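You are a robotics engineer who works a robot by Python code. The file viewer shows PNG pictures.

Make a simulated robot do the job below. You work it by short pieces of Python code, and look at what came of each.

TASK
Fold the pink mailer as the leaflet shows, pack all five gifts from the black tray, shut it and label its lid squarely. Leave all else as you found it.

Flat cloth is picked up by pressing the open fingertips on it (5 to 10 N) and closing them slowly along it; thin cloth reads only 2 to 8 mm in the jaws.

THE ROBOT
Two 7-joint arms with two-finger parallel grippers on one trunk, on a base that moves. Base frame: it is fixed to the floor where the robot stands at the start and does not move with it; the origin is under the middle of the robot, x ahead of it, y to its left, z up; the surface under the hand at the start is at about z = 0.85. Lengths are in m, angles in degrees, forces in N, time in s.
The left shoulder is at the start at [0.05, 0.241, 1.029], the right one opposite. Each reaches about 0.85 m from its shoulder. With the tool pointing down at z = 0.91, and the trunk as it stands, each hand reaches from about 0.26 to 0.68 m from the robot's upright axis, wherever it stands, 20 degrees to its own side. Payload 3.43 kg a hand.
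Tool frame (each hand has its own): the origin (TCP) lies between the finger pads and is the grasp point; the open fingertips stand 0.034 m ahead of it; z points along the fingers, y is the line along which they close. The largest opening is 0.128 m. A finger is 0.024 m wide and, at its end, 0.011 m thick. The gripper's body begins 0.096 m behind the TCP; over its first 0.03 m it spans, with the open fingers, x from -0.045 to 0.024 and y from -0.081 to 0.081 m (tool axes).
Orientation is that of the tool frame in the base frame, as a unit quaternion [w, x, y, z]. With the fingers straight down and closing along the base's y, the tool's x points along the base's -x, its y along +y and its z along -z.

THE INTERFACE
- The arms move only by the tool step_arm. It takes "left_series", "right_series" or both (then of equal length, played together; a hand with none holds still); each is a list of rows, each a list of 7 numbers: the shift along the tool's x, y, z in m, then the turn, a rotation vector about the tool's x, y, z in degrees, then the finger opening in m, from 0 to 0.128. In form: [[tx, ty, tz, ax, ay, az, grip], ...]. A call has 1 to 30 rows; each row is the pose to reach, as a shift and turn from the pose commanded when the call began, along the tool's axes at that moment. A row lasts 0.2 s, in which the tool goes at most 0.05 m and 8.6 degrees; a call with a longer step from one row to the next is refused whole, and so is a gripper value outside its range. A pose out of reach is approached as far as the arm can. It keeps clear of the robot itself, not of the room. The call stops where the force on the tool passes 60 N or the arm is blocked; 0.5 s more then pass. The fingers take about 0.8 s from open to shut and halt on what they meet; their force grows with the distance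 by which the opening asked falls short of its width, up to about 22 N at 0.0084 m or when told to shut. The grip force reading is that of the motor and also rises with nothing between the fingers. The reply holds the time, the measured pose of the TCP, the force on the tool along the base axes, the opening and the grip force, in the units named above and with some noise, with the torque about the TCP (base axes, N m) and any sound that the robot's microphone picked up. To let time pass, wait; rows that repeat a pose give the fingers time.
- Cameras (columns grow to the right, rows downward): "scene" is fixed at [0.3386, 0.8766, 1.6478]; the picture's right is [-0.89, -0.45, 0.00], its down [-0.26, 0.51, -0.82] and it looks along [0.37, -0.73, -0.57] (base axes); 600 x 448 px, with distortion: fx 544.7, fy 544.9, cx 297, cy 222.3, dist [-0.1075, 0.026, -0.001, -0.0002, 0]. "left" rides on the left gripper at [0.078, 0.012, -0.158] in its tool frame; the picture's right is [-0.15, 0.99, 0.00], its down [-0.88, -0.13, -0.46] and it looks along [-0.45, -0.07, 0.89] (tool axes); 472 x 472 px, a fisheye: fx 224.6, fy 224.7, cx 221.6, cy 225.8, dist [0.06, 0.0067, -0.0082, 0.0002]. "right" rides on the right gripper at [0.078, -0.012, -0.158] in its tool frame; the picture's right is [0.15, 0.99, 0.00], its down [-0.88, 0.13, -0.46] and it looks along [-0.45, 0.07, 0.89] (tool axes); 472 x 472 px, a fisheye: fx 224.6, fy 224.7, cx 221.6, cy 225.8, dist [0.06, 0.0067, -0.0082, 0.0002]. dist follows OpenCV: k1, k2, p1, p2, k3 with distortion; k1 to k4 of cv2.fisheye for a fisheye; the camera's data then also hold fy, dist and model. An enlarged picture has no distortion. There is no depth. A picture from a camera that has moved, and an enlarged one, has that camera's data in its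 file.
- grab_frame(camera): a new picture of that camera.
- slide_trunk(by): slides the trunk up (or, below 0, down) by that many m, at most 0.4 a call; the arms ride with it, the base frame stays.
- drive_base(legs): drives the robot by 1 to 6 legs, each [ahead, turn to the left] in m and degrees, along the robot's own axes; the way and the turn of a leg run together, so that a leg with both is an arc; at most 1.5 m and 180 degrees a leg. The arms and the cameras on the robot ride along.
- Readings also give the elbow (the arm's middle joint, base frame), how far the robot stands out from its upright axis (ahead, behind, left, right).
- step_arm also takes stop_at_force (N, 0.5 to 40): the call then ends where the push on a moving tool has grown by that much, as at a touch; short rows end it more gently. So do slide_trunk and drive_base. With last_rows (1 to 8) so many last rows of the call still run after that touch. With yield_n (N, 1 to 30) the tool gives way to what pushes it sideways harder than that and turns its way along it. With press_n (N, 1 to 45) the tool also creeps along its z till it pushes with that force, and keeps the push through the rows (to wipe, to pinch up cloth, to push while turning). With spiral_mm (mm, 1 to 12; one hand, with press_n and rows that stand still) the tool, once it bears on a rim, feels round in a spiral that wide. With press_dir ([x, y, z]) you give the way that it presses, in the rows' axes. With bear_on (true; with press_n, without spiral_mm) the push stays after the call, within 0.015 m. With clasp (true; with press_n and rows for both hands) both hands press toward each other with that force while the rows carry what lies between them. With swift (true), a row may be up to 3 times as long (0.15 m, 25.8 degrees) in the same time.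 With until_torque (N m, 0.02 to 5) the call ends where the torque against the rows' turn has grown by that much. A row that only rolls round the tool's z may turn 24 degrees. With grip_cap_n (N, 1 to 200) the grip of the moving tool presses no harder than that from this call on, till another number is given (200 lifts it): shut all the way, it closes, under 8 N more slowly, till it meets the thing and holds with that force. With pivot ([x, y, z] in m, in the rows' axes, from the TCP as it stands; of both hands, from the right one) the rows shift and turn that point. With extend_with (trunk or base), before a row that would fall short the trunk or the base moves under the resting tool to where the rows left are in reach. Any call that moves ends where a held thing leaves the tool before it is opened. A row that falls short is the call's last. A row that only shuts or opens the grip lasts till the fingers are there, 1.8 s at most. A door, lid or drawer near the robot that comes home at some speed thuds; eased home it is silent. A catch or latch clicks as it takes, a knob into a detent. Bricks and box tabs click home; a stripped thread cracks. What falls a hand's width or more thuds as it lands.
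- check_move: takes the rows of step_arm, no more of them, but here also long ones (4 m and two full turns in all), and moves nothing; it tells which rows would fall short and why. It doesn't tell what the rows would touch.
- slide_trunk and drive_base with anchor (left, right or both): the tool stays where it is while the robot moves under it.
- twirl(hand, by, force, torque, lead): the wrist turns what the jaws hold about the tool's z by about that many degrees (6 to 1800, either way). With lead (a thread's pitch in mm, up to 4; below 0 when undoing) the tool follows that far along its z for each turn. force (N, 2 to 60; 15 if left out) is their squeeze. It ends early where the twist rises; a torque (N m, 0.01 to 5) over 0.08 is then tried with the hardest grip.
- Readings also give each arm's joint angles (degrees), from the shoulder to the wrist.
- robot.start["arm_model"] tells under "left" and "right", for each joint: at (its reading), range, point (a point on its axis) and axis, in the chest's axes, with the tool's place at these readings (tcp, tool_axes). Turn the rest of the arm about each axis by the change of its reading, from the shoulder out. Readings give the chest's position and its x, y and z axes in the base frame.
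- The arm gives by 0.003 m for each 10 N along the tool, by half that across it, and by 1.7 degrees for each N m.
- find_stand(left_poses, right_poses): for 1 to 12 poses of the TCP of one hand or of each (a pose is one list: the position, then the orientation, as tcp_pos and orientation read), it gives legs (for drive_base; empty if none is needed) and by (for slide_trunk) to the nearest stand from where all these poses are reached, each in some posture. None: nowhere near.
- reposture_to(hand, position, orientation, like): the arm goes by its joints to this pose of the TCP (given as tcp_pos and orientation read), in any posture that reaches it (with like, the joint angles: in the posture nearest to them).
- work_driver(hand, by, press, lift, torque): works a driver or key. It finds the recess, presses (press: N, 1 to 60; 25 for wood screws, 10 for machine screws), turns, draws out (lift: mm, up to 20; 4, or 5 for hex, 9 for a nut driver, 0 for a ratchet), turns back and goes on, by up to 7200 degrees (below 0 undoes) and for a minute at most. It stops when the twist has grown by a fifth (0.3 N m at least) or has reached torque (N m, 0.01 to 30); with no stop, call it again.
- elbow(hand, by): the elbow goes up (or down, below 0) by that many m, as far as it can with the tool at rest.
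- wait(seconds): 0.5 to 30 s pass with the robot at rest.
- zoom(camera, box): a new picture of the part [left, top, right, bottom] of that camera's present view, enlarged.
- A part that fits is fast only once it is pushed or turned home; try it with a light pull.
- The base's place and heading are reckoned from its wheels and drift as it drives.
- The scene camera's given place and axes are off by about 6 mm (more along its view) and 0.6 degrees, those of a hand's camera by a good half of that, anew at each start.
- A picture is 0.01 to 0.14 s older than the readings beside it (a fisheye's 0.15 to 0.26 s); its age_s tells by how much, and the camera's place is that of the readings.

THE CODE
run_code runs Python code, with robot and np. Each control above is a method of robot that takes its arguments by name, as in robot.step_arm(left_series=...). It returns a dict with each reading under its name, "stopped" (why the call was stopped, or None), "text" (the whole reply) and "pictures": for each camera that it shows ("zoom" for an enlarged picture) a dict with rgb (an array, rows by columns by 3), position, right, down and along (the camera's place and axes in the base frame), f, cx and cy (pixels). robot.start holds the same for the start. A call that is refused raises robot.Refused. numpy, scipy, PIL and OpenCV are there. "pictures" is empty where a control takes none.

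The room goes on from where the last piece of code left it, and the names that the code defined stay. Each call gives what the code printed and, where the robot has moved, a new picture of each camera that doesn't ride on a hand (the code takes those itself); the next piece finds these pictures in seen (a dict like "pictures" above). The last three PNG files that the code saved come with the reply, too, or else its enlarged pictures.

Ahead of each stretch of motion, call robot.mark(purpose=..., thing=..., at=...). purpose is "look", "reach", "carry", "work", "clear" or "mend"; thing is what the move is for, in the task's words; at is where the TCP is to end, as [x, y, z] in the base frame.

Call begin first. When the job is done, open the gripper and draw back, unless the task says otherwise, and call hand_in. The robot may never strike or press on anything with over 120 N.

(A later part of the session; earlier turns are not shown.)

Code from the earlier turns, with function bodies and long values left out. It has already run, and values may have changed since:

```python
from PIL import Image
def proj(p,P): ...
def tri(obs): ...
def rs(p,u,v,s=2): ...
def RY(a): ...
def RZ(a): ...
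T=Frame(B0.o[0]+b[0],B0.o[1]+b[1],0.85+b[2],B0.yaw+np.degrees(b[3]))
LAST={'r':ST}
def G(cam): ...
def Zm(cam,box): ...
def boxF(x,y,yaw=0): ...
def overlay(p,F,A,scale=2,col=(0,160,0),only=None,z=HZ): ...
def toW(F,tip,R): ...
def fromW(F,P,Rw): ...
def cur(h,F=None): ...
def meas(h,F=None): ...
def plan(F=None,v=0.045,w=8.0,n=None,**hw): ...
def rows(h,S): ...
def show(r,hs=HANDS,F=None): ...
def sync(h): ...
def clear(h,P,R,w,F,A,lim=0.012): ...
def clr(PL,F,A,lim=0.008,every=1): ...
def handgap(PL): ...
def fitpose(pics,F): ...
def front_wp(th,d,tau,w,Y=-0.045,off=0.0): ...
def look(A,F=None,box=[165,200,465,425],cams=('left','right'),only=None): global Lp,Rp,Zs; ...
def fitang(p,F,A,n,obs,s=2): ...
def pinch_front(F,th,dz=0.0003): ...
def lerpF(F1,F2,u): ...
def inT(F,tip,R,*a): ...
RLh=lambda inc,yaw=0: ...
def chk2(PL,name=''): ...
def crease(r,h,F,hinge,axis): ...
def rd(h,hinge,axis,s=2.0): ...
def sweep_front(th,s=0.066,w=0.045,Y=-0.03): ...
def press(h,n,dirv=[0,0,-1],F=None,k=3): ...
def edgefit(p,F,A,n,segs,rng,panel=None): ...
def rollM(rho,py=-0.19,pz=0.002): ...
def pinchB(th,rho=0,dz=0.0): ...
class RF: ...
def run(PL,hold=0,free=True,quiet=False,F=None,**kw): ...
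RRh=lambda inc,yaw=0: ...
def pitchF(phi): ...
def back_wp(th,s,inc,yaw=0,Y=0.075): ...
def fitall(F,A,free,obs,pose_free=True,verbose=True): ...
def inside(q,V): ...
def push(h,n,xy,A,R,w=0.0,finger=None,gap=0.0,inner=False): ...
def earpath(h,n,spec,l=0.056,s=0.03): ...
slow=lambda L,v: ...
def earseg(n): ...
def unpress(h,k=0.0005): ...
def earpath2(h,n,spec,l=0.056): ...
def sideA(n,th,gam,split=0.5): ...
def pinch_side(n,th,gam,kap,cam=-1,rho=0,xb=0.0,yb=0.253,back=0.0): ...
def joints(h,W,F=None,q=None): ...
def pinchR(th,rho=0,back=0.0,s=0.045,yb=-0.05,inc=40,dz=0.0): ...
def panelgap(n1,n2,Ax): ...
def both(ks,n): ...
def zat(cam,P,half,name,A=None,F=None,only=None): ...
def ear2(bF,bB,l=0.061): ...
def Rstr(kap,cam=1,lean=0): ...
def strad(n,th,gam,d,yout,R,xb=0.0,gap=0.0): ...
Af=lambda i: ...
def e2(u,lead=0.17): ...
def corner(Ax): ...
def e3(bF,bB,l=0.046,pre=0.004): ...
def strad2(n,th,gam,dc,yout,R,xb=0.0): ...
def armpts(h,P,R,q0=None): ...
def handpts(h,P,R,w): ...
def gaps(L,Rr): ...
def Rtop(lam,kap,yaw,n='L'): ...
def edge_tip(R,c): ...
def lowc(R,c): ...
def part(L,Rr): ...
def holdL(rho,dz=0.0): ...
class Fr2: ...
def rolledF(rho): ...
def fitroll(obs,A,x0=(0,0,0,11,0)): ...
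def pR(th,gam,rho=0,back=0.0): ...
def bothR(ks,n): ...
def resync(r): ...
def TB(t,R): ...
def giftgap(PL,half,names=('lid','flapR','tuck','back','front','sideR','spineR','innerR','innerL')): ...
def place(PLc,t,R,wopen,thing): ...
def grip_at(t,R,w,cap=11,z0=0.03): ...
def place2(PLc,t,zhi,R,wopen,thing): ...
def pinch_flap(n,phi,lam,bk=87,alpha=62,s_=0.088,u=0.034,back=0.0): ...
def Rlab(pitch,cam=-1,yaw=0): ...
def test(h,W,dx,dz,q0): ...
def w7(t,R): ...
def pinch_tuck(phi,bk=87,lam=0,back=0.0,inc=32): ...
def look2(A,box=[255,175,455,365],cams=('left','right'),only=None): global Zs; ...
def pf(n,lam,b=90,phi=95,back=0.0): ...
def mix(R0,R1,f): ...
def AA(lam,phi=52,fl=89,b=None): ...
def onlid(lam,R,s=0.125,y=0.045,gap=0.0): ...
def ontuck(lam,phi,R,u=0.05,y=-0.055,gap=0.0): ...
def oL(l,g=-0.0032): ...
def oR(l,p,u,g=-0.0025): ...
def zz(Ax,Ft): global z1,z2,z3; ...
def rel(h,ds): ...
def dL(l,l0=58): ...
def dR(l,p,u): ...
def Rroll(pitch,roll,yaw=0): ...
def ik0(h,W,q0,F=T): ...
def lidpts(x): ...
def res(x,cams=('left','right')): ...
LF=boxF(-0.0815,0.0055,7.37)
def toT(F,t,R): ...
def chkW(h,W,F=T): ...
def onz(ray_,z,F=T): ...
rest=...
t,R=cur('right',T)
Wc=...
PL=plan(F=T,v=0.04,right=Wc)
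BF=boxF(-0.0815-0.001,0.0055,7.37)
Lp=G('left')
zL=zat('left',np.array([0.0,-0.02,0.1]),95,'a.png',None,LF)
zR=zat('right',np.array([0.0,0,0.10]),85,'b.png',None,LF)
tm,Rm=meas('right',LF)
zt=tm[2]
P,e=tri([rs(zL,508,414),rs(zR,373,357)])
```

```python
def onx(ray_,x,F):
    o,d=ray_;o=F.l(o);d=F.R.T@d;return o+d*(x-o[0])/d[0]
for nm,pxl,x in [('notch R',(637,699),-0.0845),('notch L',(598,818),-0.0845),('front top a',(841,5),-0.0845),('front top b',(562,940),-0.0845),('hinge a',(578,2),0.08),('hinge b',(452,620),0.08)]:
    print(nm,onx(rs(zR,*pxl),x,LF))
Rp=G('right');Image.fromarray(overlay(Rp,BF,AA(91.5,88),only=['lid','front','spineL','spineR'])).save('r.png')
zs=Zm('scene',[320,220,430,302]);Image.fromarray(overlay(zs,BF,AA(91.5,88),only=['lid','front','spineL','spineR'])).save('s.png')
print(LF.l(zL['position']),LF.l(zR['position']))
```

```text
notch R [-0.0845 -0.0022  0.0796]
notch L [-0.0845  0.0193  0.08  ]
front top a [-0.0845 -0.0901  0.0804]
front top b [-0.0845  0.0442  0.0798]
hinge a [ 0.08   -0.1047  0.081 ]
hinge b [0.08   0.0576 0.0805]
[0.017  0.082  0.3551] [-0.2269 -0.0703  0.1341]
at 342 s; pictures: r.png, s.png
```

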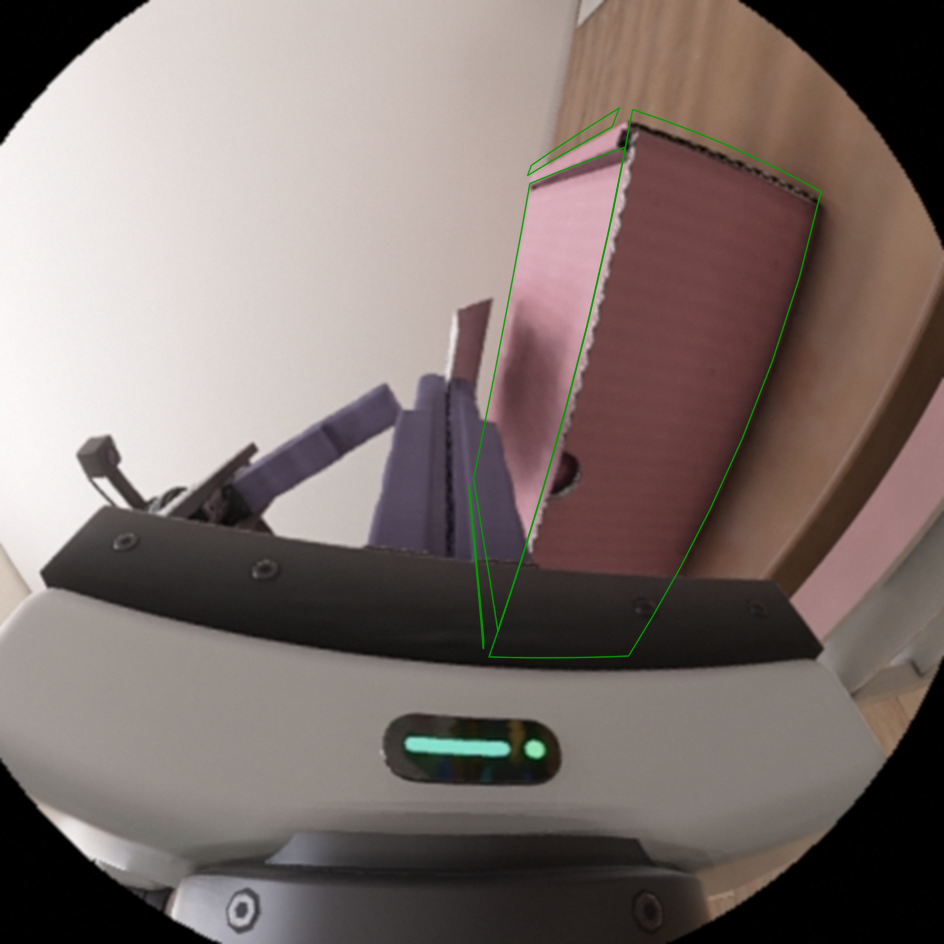

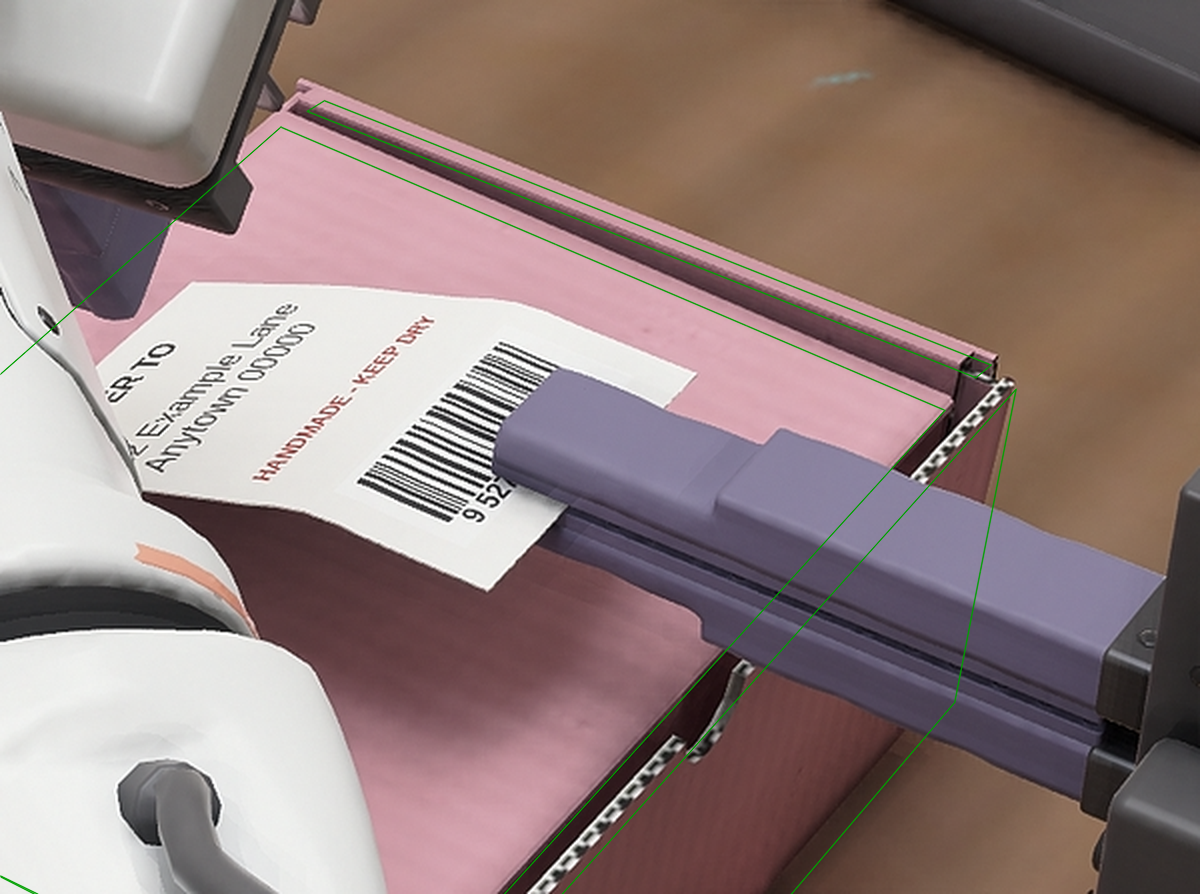

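```python
tc,Rc_=cur('right',LF);tm,Rm=meas('right',LF);print(tc,tm)
off=tm-tc
Rt=RZ(-0.25)@Rc_
tgt=np.array([-0.035,0.0076,0.110])
RLv=RLh(88,0)
WL=[(np.array([0.039,0.008,0.135]),RLv,0.0)]
PL=plan(F=LF,w=7,left=WL,right=[(tgt-off*0.5,Rt,0.0)]);chk2(PL);handgap(PL)
r=run(PL,F=LF,free=False)
Lp=G('left');Image.fromarray(Lp['rgb']).resize((944,944),Image.LANCZOS).save('l.png')
zL=zat('left',np.array([0.0,-0.03,0.09]),105,'a.png',None,LF)
zR=zat('right',np.array([0.0,0,0.09]),85,'b.png',None,LF)
```

```text
[-0.0384  0.0009  0.1241] [-0.0406  0.0018  0.1239]
 6 ['left hand would fall short: row 6 (row 6: joint 4 at its end (1 is at the shoulder); short by 0.004 m and 3.0 degrees; the last pose is in reach with the trunk moved by 0.05 m']
hand gap mm [62 62 61 62 62 63]
left tip [0.0393 0.0095 0.1352] err mm [0.3 1.5 0.2] 3.4deg F [ 0.2 -0.2 -0.2] w 0.0 gf 15.8 q [104  -8 -99  12 -72  99 -61]
right tip [-0.0376  0.0075  0.1095] err mm [-3.8  0.4 -0.6] 0.6deg F [-0.1  0.3 -0.2] w 0.0005 gf 22.3 q [  74    8 -106  109  -19  -97   12]
t 343.4 stopped: None ['left hand out of reach, approached as far as the arm can: row 6 (row 6: the arm is stretched; short by 0.004 m and 3.0 degrees)', "left joints allow a turn about the tool's z of: [110.0, -230.0]", "right joints allow a turn about the tool's z of: [210.0, -150.0]"]
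at 343 s; pictures: scene, l.png, a.png, b.png
```

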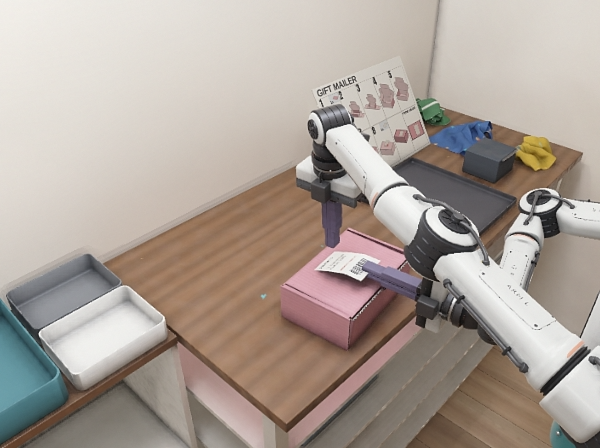

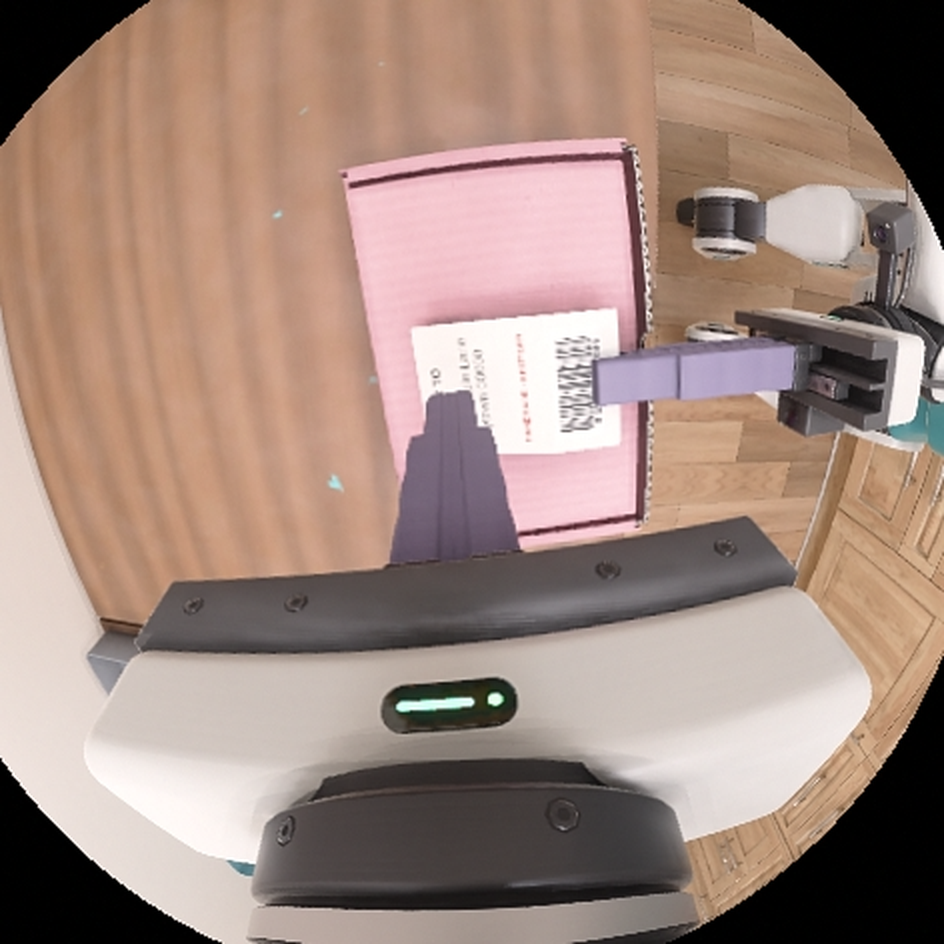

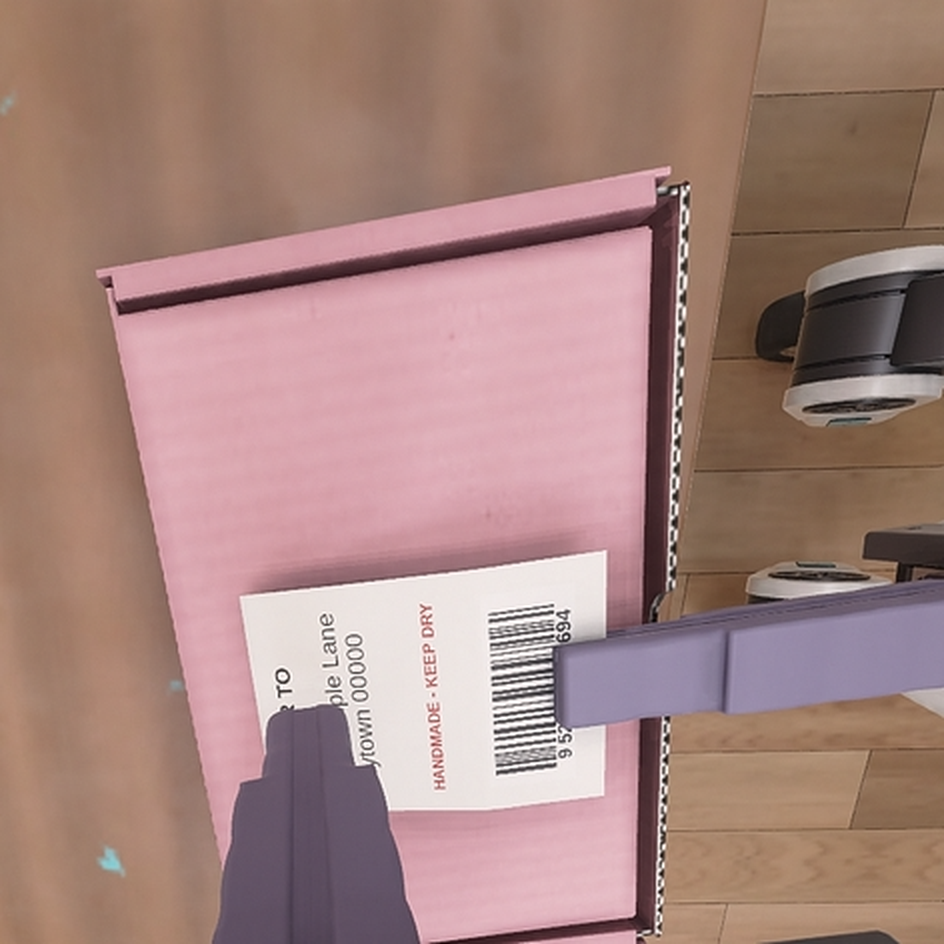

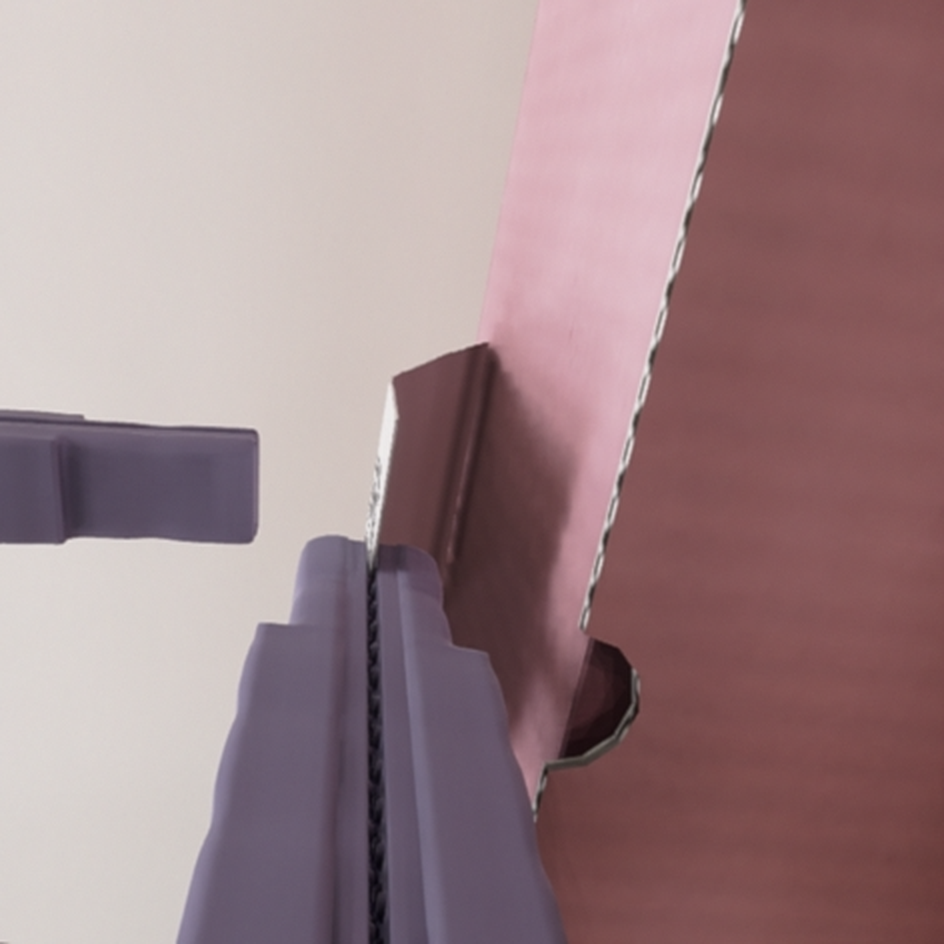

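```python
tm,Rm=meas('right',LF);zt=tm[2]+0.003
o={}
for nm,pxl,z in [('NR',(607,550),zt),('NL',(604,795),zt),('H1L',(485,809),zt),('FR',(239,596),zt-0.026),
   ('lid BR',(119,315),0.0838),('lid FR',(651,227),0.0795),('lid FL',(636,916),0.0795),('lid L2',(430,942),0.081),('hinge out1',(114,316),0.0835),('hinge out2',(221,870),0.0835),('notch R',(667,592),0.083)]:
    o[nm]=onz(rs(zL,*pxl),z,LF);print(nm,o[nm])
ang=lambda a,b:np.degrees(np.arctan2(*(o[b]-o[a])[[1,0]]))
print('label near edge',ang('NR','NL')-90,'side',ang('NR','FR'),'lid front',ang('lid FR','lid FL')-90,'lid right',ang('lid FR','lid BR'),'hinge',ang('hinge out1','hinge out2')-90)
print('label Yc',(o['NR'][1]+o['NL'][1])/2,'lid Yc',(o['lid FR'][1]+o['lid FL'][1])/2,'lid Xc',(o['lid FR'][0]+o['lid FL'][0]+o['hinge out1'][0]+o['hinge out2'][0])/4)
print('far edge z by right cam',onx(rs(zR,488,343),0.054,LF),'hinge',onx(rs(zR,510,160),0.08,LF))
print(meas('left',LF),cur('left',LF))
# quasi-static label shape
l=0.0383;kk=2*np.cos(np.radians(19))/18
def shape(h,p):
    # h: height of the tip above the lid at the far edge; returns chord from the tip
    def f(N):
        t2=t3=p
        for _ in range(200):
            c2,c3=np.cos(np.radians([t2,t3]));t2=p+(1.5*c2+0.5*c3-N*(c2+c3))/kk;t3=t2+(0.5*c3-N*c3)/kk
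        return h-0.0204*np.sin(np.radians(p))-l*np.sin(np.radians([t2,t3])).sum(),0.0204*np.cos(np.radians(p))+l*np.cos(np.radians([t2,t3])).sum(),t2,t3
    if f(0)[0]>0: return f(0)
    from scipy.optimize import brentq
    return f(brentq(lambda N:f(N)[0],0,5))
for h,p in [(0.03,0.4),(0.026,0.4),(0.024,2),(0.021,4),(0.018,6),(0.015,8.5)]: print(h,p,np.round(shape(h,p),4))
```

```text
NR [-0.0517 -0.0299  0.1125]
NL [-0.0513  0.045   0.1125]
H1L [-0.0136  0.0447  0.1125]
FR [ 0.0566 -0.0298  0.0865]
lid BR [ 0.078  -0.1125  0.0838]
lid FR [-0.0751 -0.1121  0.0795]
lid FL [-0.0757  0.112   0.0795]
lid L2 [0.0048 0.1122 0.081 ]
hinge out1 [ 0.0795 -0.1126  0.0835]
hinge out2 [0.0808 0.0686 0.0835]
notch R [-0.0816 -0.011   0.083 ]
label near edge -0.2890090521811146 side 0.04561270327405406 lid front 0.1573214378081076 lid right -0.16566119305307878 hinge -0.4064346498641527
label Yc 0.00753770902623448 lid Yc -5.296067434307217e-05 lid Xc 0.002387319264815807
far edge z by right cam [ 0.054  -0.0291  0.0822] hinge [ 0.08   -0.0695  0.0817]
(array([0.0393, 0.0095, 0.1352]), array([[ 0.001 , -1.    ,  0.0041],
       [-0.9956, -0.0014, -0.0932],
       [ 0.0932, -0.004 , -0.9956]])) (array([0.039, 0.008, 0.135]), array([[-0.    , -1.    ,  0.    ],
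       [-0.9994,  0.    , -0.0349],
       [ 0.0349, -0.    , -0.9994]]))
0.03 0.4 [ 0.003   0.0921 18.3421 22.7317]
0.026 0.4 [-0.      0.0925 17.7078 21.7754]
0.024 2 [ 0.      0.0933 16.3972 19.0109]
0.021 4 [ 0.      0.0944 14.4898 15.1259]
Traceback (most recent call last):
  File "code200", line 23, in <module>
    for h,p in [(0.03,0.4),(0.026,0.4),(0.024,2),(0.021,4),(0.018,6),(0.015,8.5)]: print(h,p,np.round(shape(h,p),4))
                                                                                                      ~~~~~^^^^^
  File "code200", line 22, in shape
    return f(brentq(lambda N:f(N)[0],0,5))
             ~~~~~~^^^^^^^^^^^^^^^^^^^^^^
ValueError: f(a) and f(b) must have different signs
at 343 s; pictures: none, as the robot has not moved
```

```python
print('old notch',onx(rs(zR,583,629),-0.0845,LF),onx(rs(zR,545,766),-0.0845,LF),[ (k,zR[k]) for k in zR if 'age' in k])
r=robot.wait(seconds=0.5);LAST['r']=r;show(r,F=LF)
zL=zat('left',np.array([0.0,-0.01,0.09]),115,'a.png',None,LF)
zR=zat('right',np.array([0.0,0,0.09]),85,'b.png',None,LF)
```

```text
old notch [-0.0845 -0.0105  0.0806] [-0.0845  0.0118  0.081 ] [('age_s', 0.212)]
left tip [0.0392 0.0095 0.1349] err mm [ 0.2  1.5 -0.1] 3.4deg F [-0.6 -0.7  0.5] w 0.0 gf 15.8 q [104  -8 -99  12 -72  99 -61]
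right tip [-0.0376  0.0076  0.1094] err mm [-3.8  0.5 -0.7] 0.8deg F [ 0.   0.  -0.5] w 0.0005 gf 22.1 q [  74    8 -106  109  -19  -97   12]
t 343.9 stopped: None []
at 344 s; pictures: scene, a.png, b.png
```

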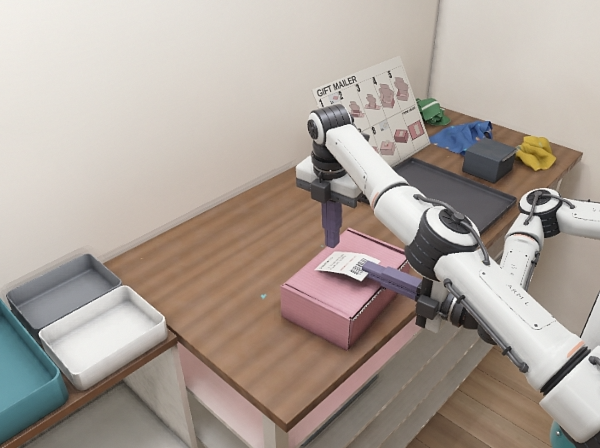

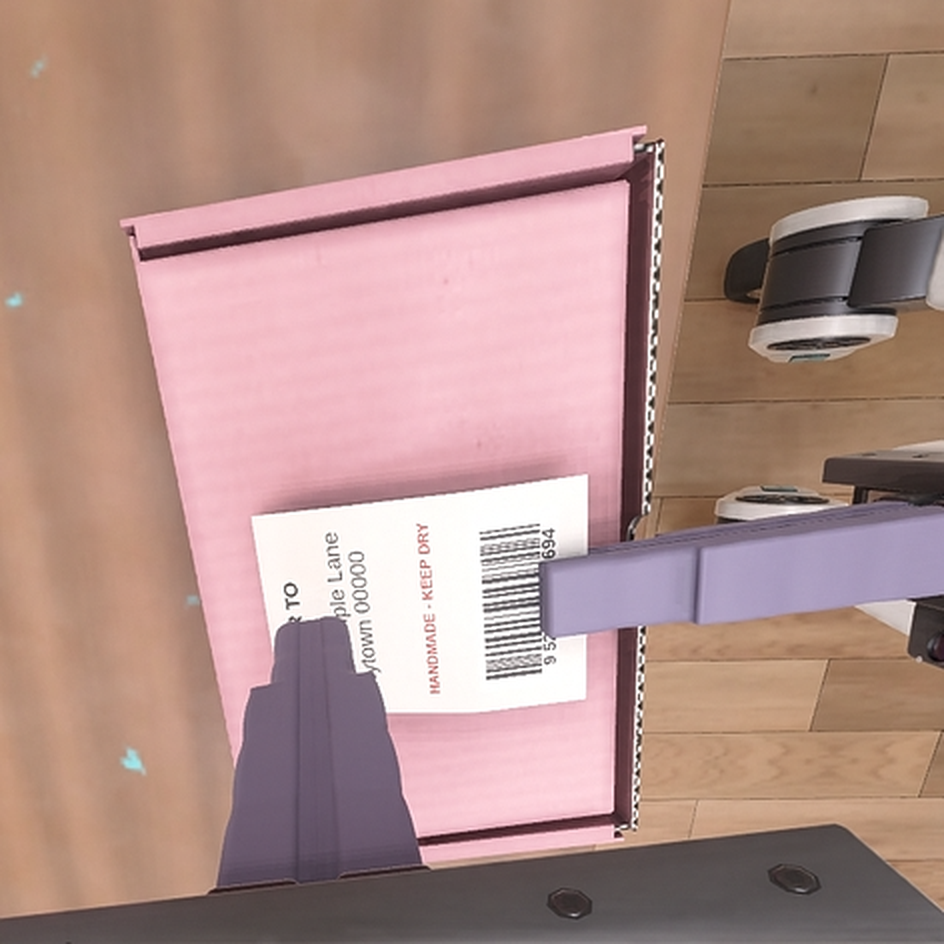

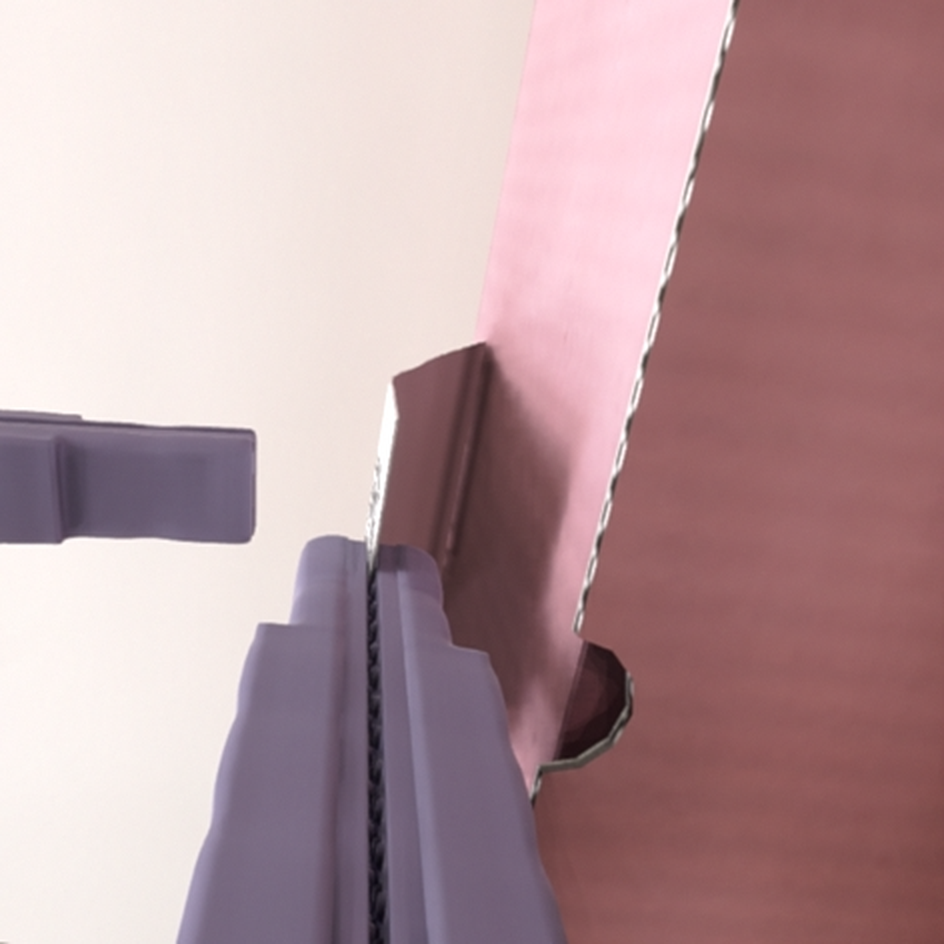

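```python
tm,Rm=meas('right',LF);zt=tm[2]
o={}
for nm,pxl,z in [('NR',(588,474),zt),('NL',(585,699),zt),('H1L',(475,712),zt),('FR',(251,517),zt-0.026),
   ('lid BR',(141,261),0.0838),('lid FR',(629,180),0.0795),('lid FL',(614,812),0.0795),('lid L2',(420,838),0.081),('hinge out1',(137,262),0.0835),('hinge out2',(233,760),0.0835)]:
    o[nm]=onz(rs(zL,*pxl),z,LF);print(nm,o[nm])
print('label near edge',ang('NR','NL')-90,'side',ang('NR','FR'),'lid front',ang('lid FR','lid FL')-90,'lid right',ang('lid FR','lid BR'),'hinge',ang('hinge out1','hinge out2')-90)
print('label Yc',(o['NR'][1]+o['NL'][1])/2,'lid Yc',(o['lid FR'][1]+o['lid FL'][1])/2,'lid Xc',(o['lid FR'][0]+o['lid FL'][0]+o['hinge out1'][0]+o['hinge out2'][0])/4)
print('far edge z by right cam',onx(rs(zR,485,343),0.056,LF),'hinge',onx(rs(zR,507,160),0.08,LF),onx(rs(zR,477,340),0.08,LF),'notch',onx(rs(zR,577,632),-0.0845,LF),onx(rs(zR,540,767),-0.0845,LF))
zR2=zat('right',np.array([0.055,-0.03,0.083]),20,'b.png',None,LF)
zs=zat('scene',np.array([0.03,0.0,0.09]),22,'s.png',None,LF)
```

```text
NR [-0.053  -0.0299  0.1094]
NL [-0.0526  0.046   0.1094]
H1L [-0.0141  0.0457  0.1094]
FR [ 0.0564 -0.0296  0.0834]
lid BR [ 0.0776 -0.1121  0.0838]
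lid FR [-0.0755 -0.1117  0.0795]
lid FL [-0.0758  0.1125  0.0795]
lid L2 [0.007  0.1136 0.081 ]
hinge out1 [ 0.0789 -0.1121  0.0835]
hinge out2 [0.0801 0.0647 0.0835]
label near edge -0.32788720222374934 side 0.16551510044188242 lid front 0.0709096459583094 lid right -0.12818908398494416 hinge -0.385400900109218
label Yc 0.008029134869390595 lid Yc 0.00041182601551158216 lid Xc 0.0019302515107179861
far edge z by right cam [ 0.056  -0.0286  0.0825] hinge [ 0.08   -0.0692  0.0822] [ 0.08   -0.0261  0.0815] notch [-0.0845 -0.0099  0.0812] [-0.0845  0.0122  0.0816]
at 344 s; pictures: b.png, s.png
```

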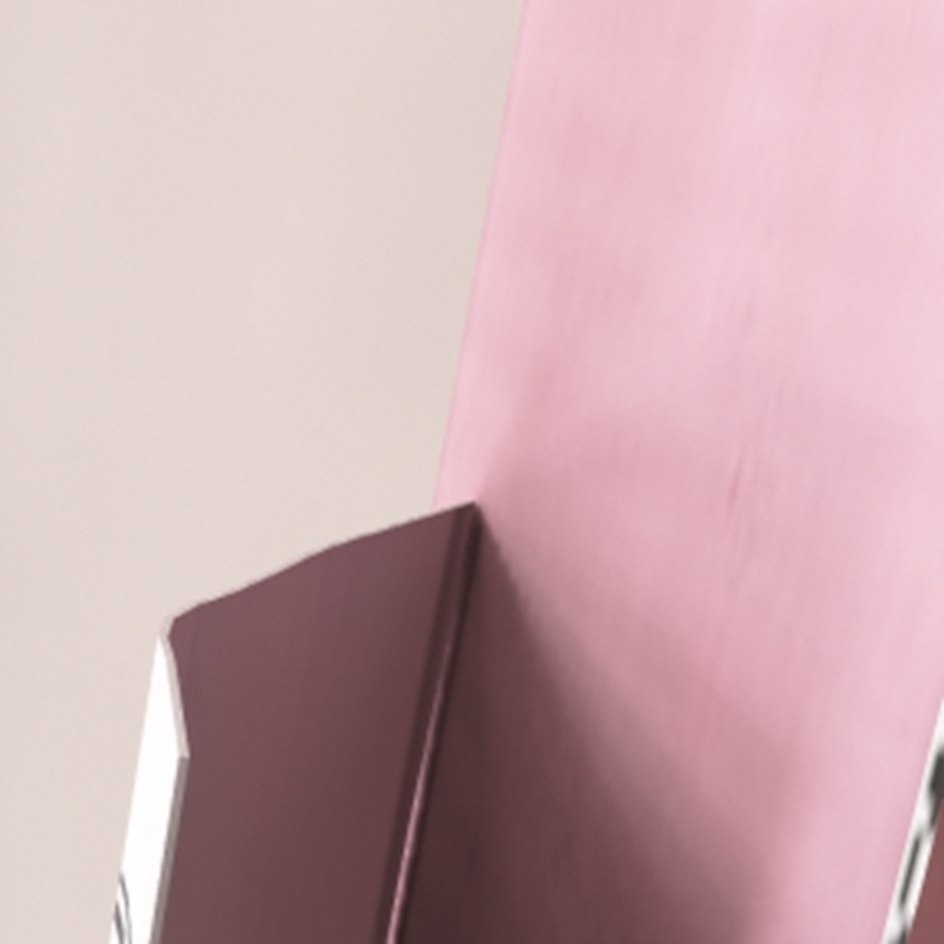

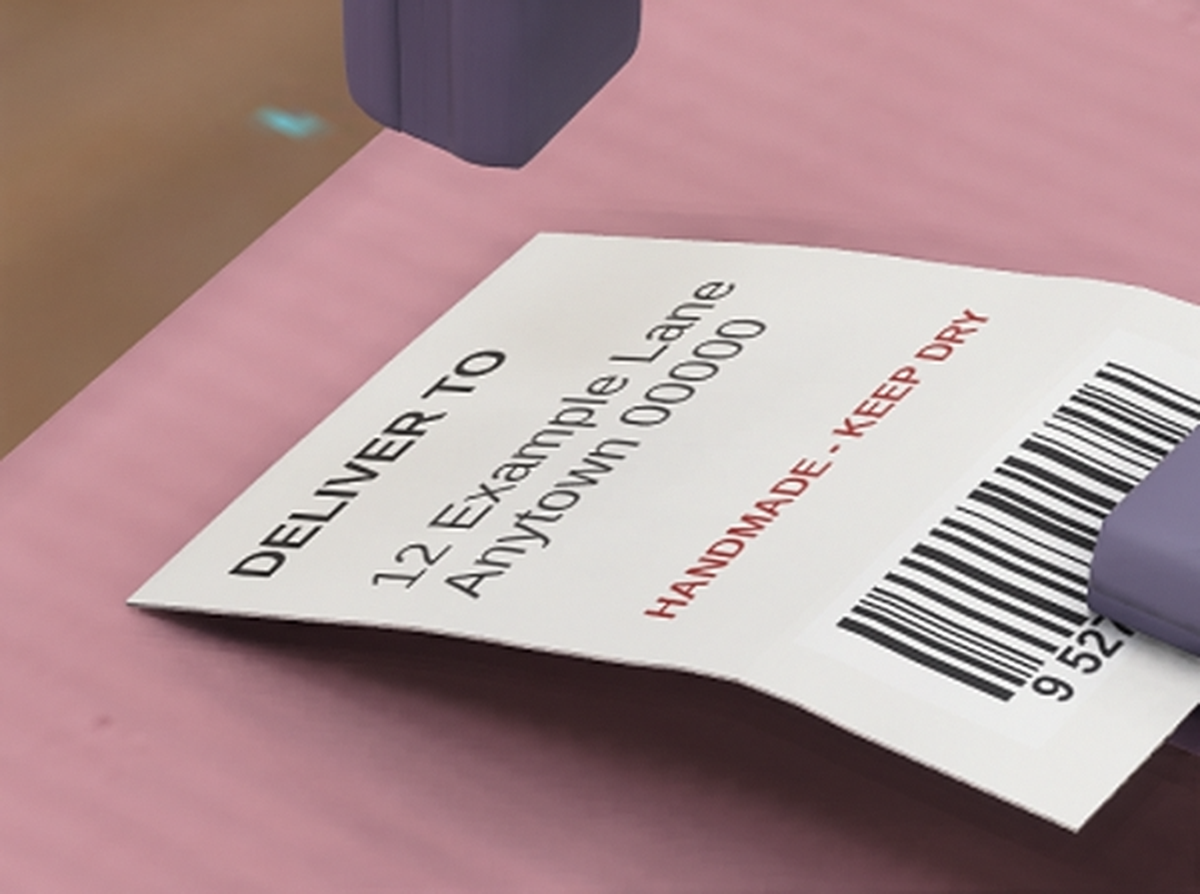

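```python
tc,Rc_=cur('right',LF)
S=[(*toW(LF,tc+np.array(d),Rc_),0.0) for d in [(0.0005,-0.001,0.003),(0.0025,-0.0078,0.0035),(0.0025,-0.0078,0.0035)]]
r=run({'right':S},F=LF,free=False)
zL=zat('left',np.array([0.0,-0.01,0.09]),115,'a.png',None,LF)
zs=zat('scene',np.array([0.03,0.0,0.09]),22,'s.png',None,LF)
def labcorners(z,thr=222):
    im=z['rgb'].astype(int);return im
```

```text
left tip [0.0392 0.0094 0.1352] err mm [0.2 1.4 0.2] 3.4deg F [ 0.8 -0.3 -1.1] w 0.0 gf 16.1 q [ 104  -10 -103    9  -67   99  -63]
right tip [-0.0348  0.0012  0.1123] err mm [-3.4  1.8 -1.3] 0.8deg F [ 0.1 -0.6  0. ] w 0.0005 gf 22.3 q [  75   10 -106  110  -19  -96   12]
t 344.6 stopped: None ["right joints allow a turn about the tool's z of: [210.0, -150.0]"]
at 345 s; pictures: scene, a.png, s.png
```

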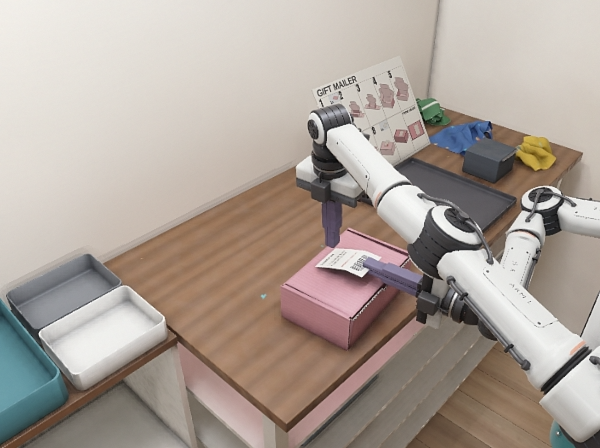

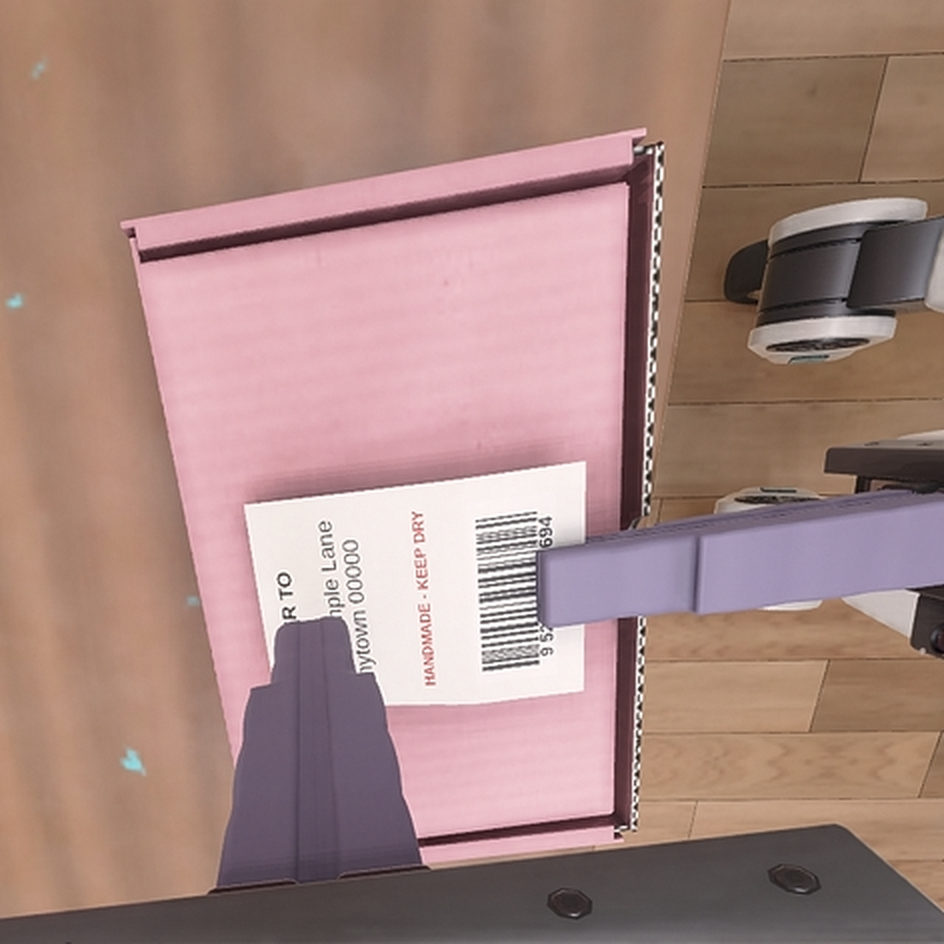

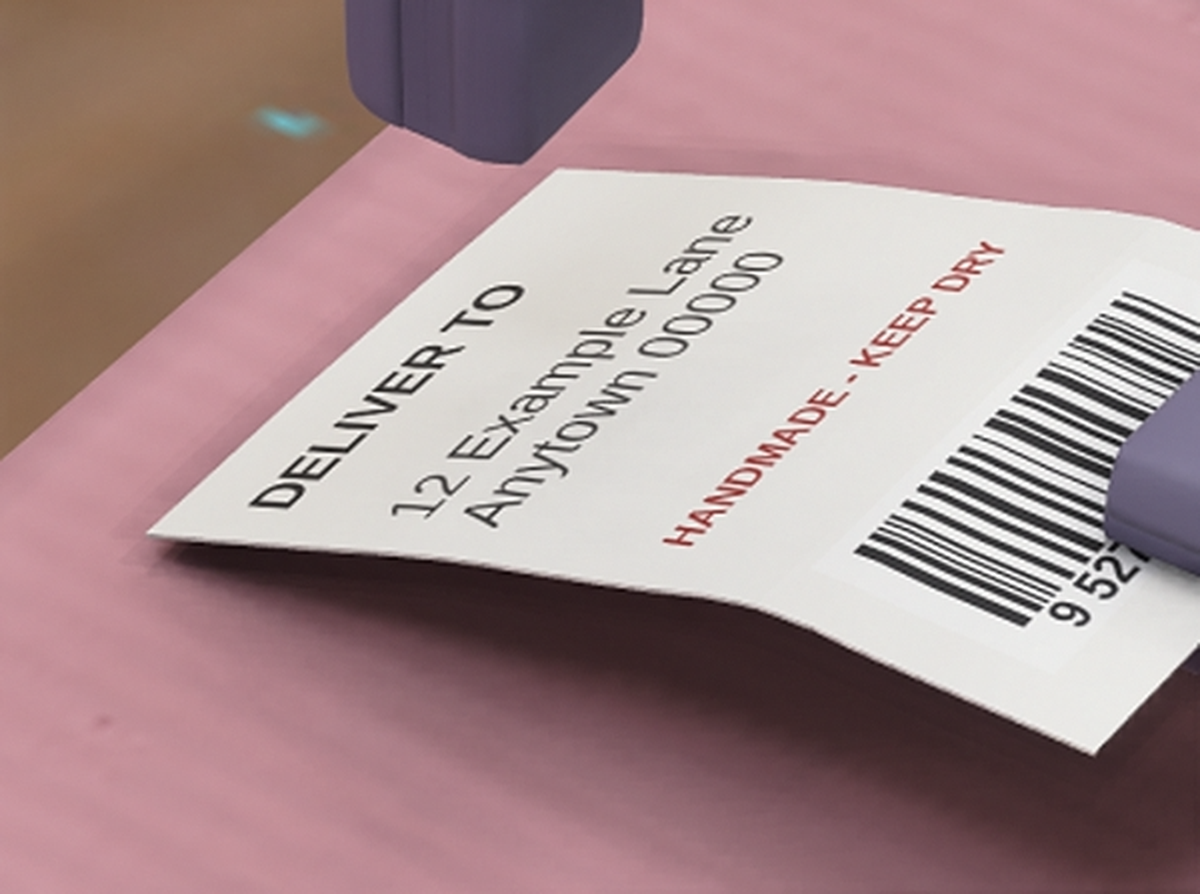

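```python
sync('left')
tc,Rc_=cur('right',LF);tm,Rm=meas('right',LF)
steps=[(0.109,1.5,-0.0008),(0.106,3,-0.0018),(0.103,5,-0.0028),(0.100,7,-0.0037),(0.0975,8.3,-0.0043),(0.0975,8.3,-0.0043)]
SR=[(*toW(LF,tc+np.array([dx,-0.0008,z-tm[2]-0.0005]),RY(p-0.4)@Rc_),0.0) for z,p,dx in steps]
print(np.round(fromW(LF,*SR[-1][:2])[1],3),fromW(LF,*SR[-1][:2])[0],clear('right',*SR[-1],BF,AA(91.5,88),0.01))
RLp=RLh(80,0)
PL=plan(F=LF,n=6,left=[(np.array([0.040,-0.008,0.105]),RLp,0.0)]);PL['right']=SR
txt=robot.check_move(**{h+'_series':rows(h,S) for h,S in PL.items()})['text'];print(txt);handgap(PL)
if 'short' not in txt:
    r=run(PL,F=LF,free=False)
    zL=zat('left',np.array([0.0,-0.01,0.09]),125,'a.png',None,LF)
    zs=zat('scene',np.array([-0.01,0.0,0.09]),30,'s.png',None,LF)
    zR=zat('right',np.array([-0.03,0,0.085]),70,'b.png',None,LF)
```

```text
[[-0.004 -0.137  0.991]
 [-1.     0.    -0.004]
 [ 0.001 -0.991 -0.137]] [-0.0357 -0.0015  0.0983] ['f+-front 5', 'f+-lid 6', 'f+-tuck 7']
every row is in reach
hand gap mm [61 61 62 63 63 63]
left tip [ 0.0387 -0.0089  0.104 ] err mm [-1.3 -0.9 -1. ] 0.5deg F [-0.1  0.3 -0.7] w 0.0 gf 15.9 q [102  -2 -99  24 -68  92 -56]
right tip [-0.0392 -0.0013  0.0986] err mm [-3.5  0.2  0.3] 0.5deg F [-0.6  0.5  0.4] w 0.0005 gf 21.3 q [  75   11 -103  112  -11  -95    9]
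t 346.1 stopped: None ["left joints allow a turn about the tool's z of: [110.0, -230.0]", "right joints allow a turn about the tool's z of: [210.0, -150.0]"]
at 346 s; pictures: scene, a.png, s.png, b.png
```

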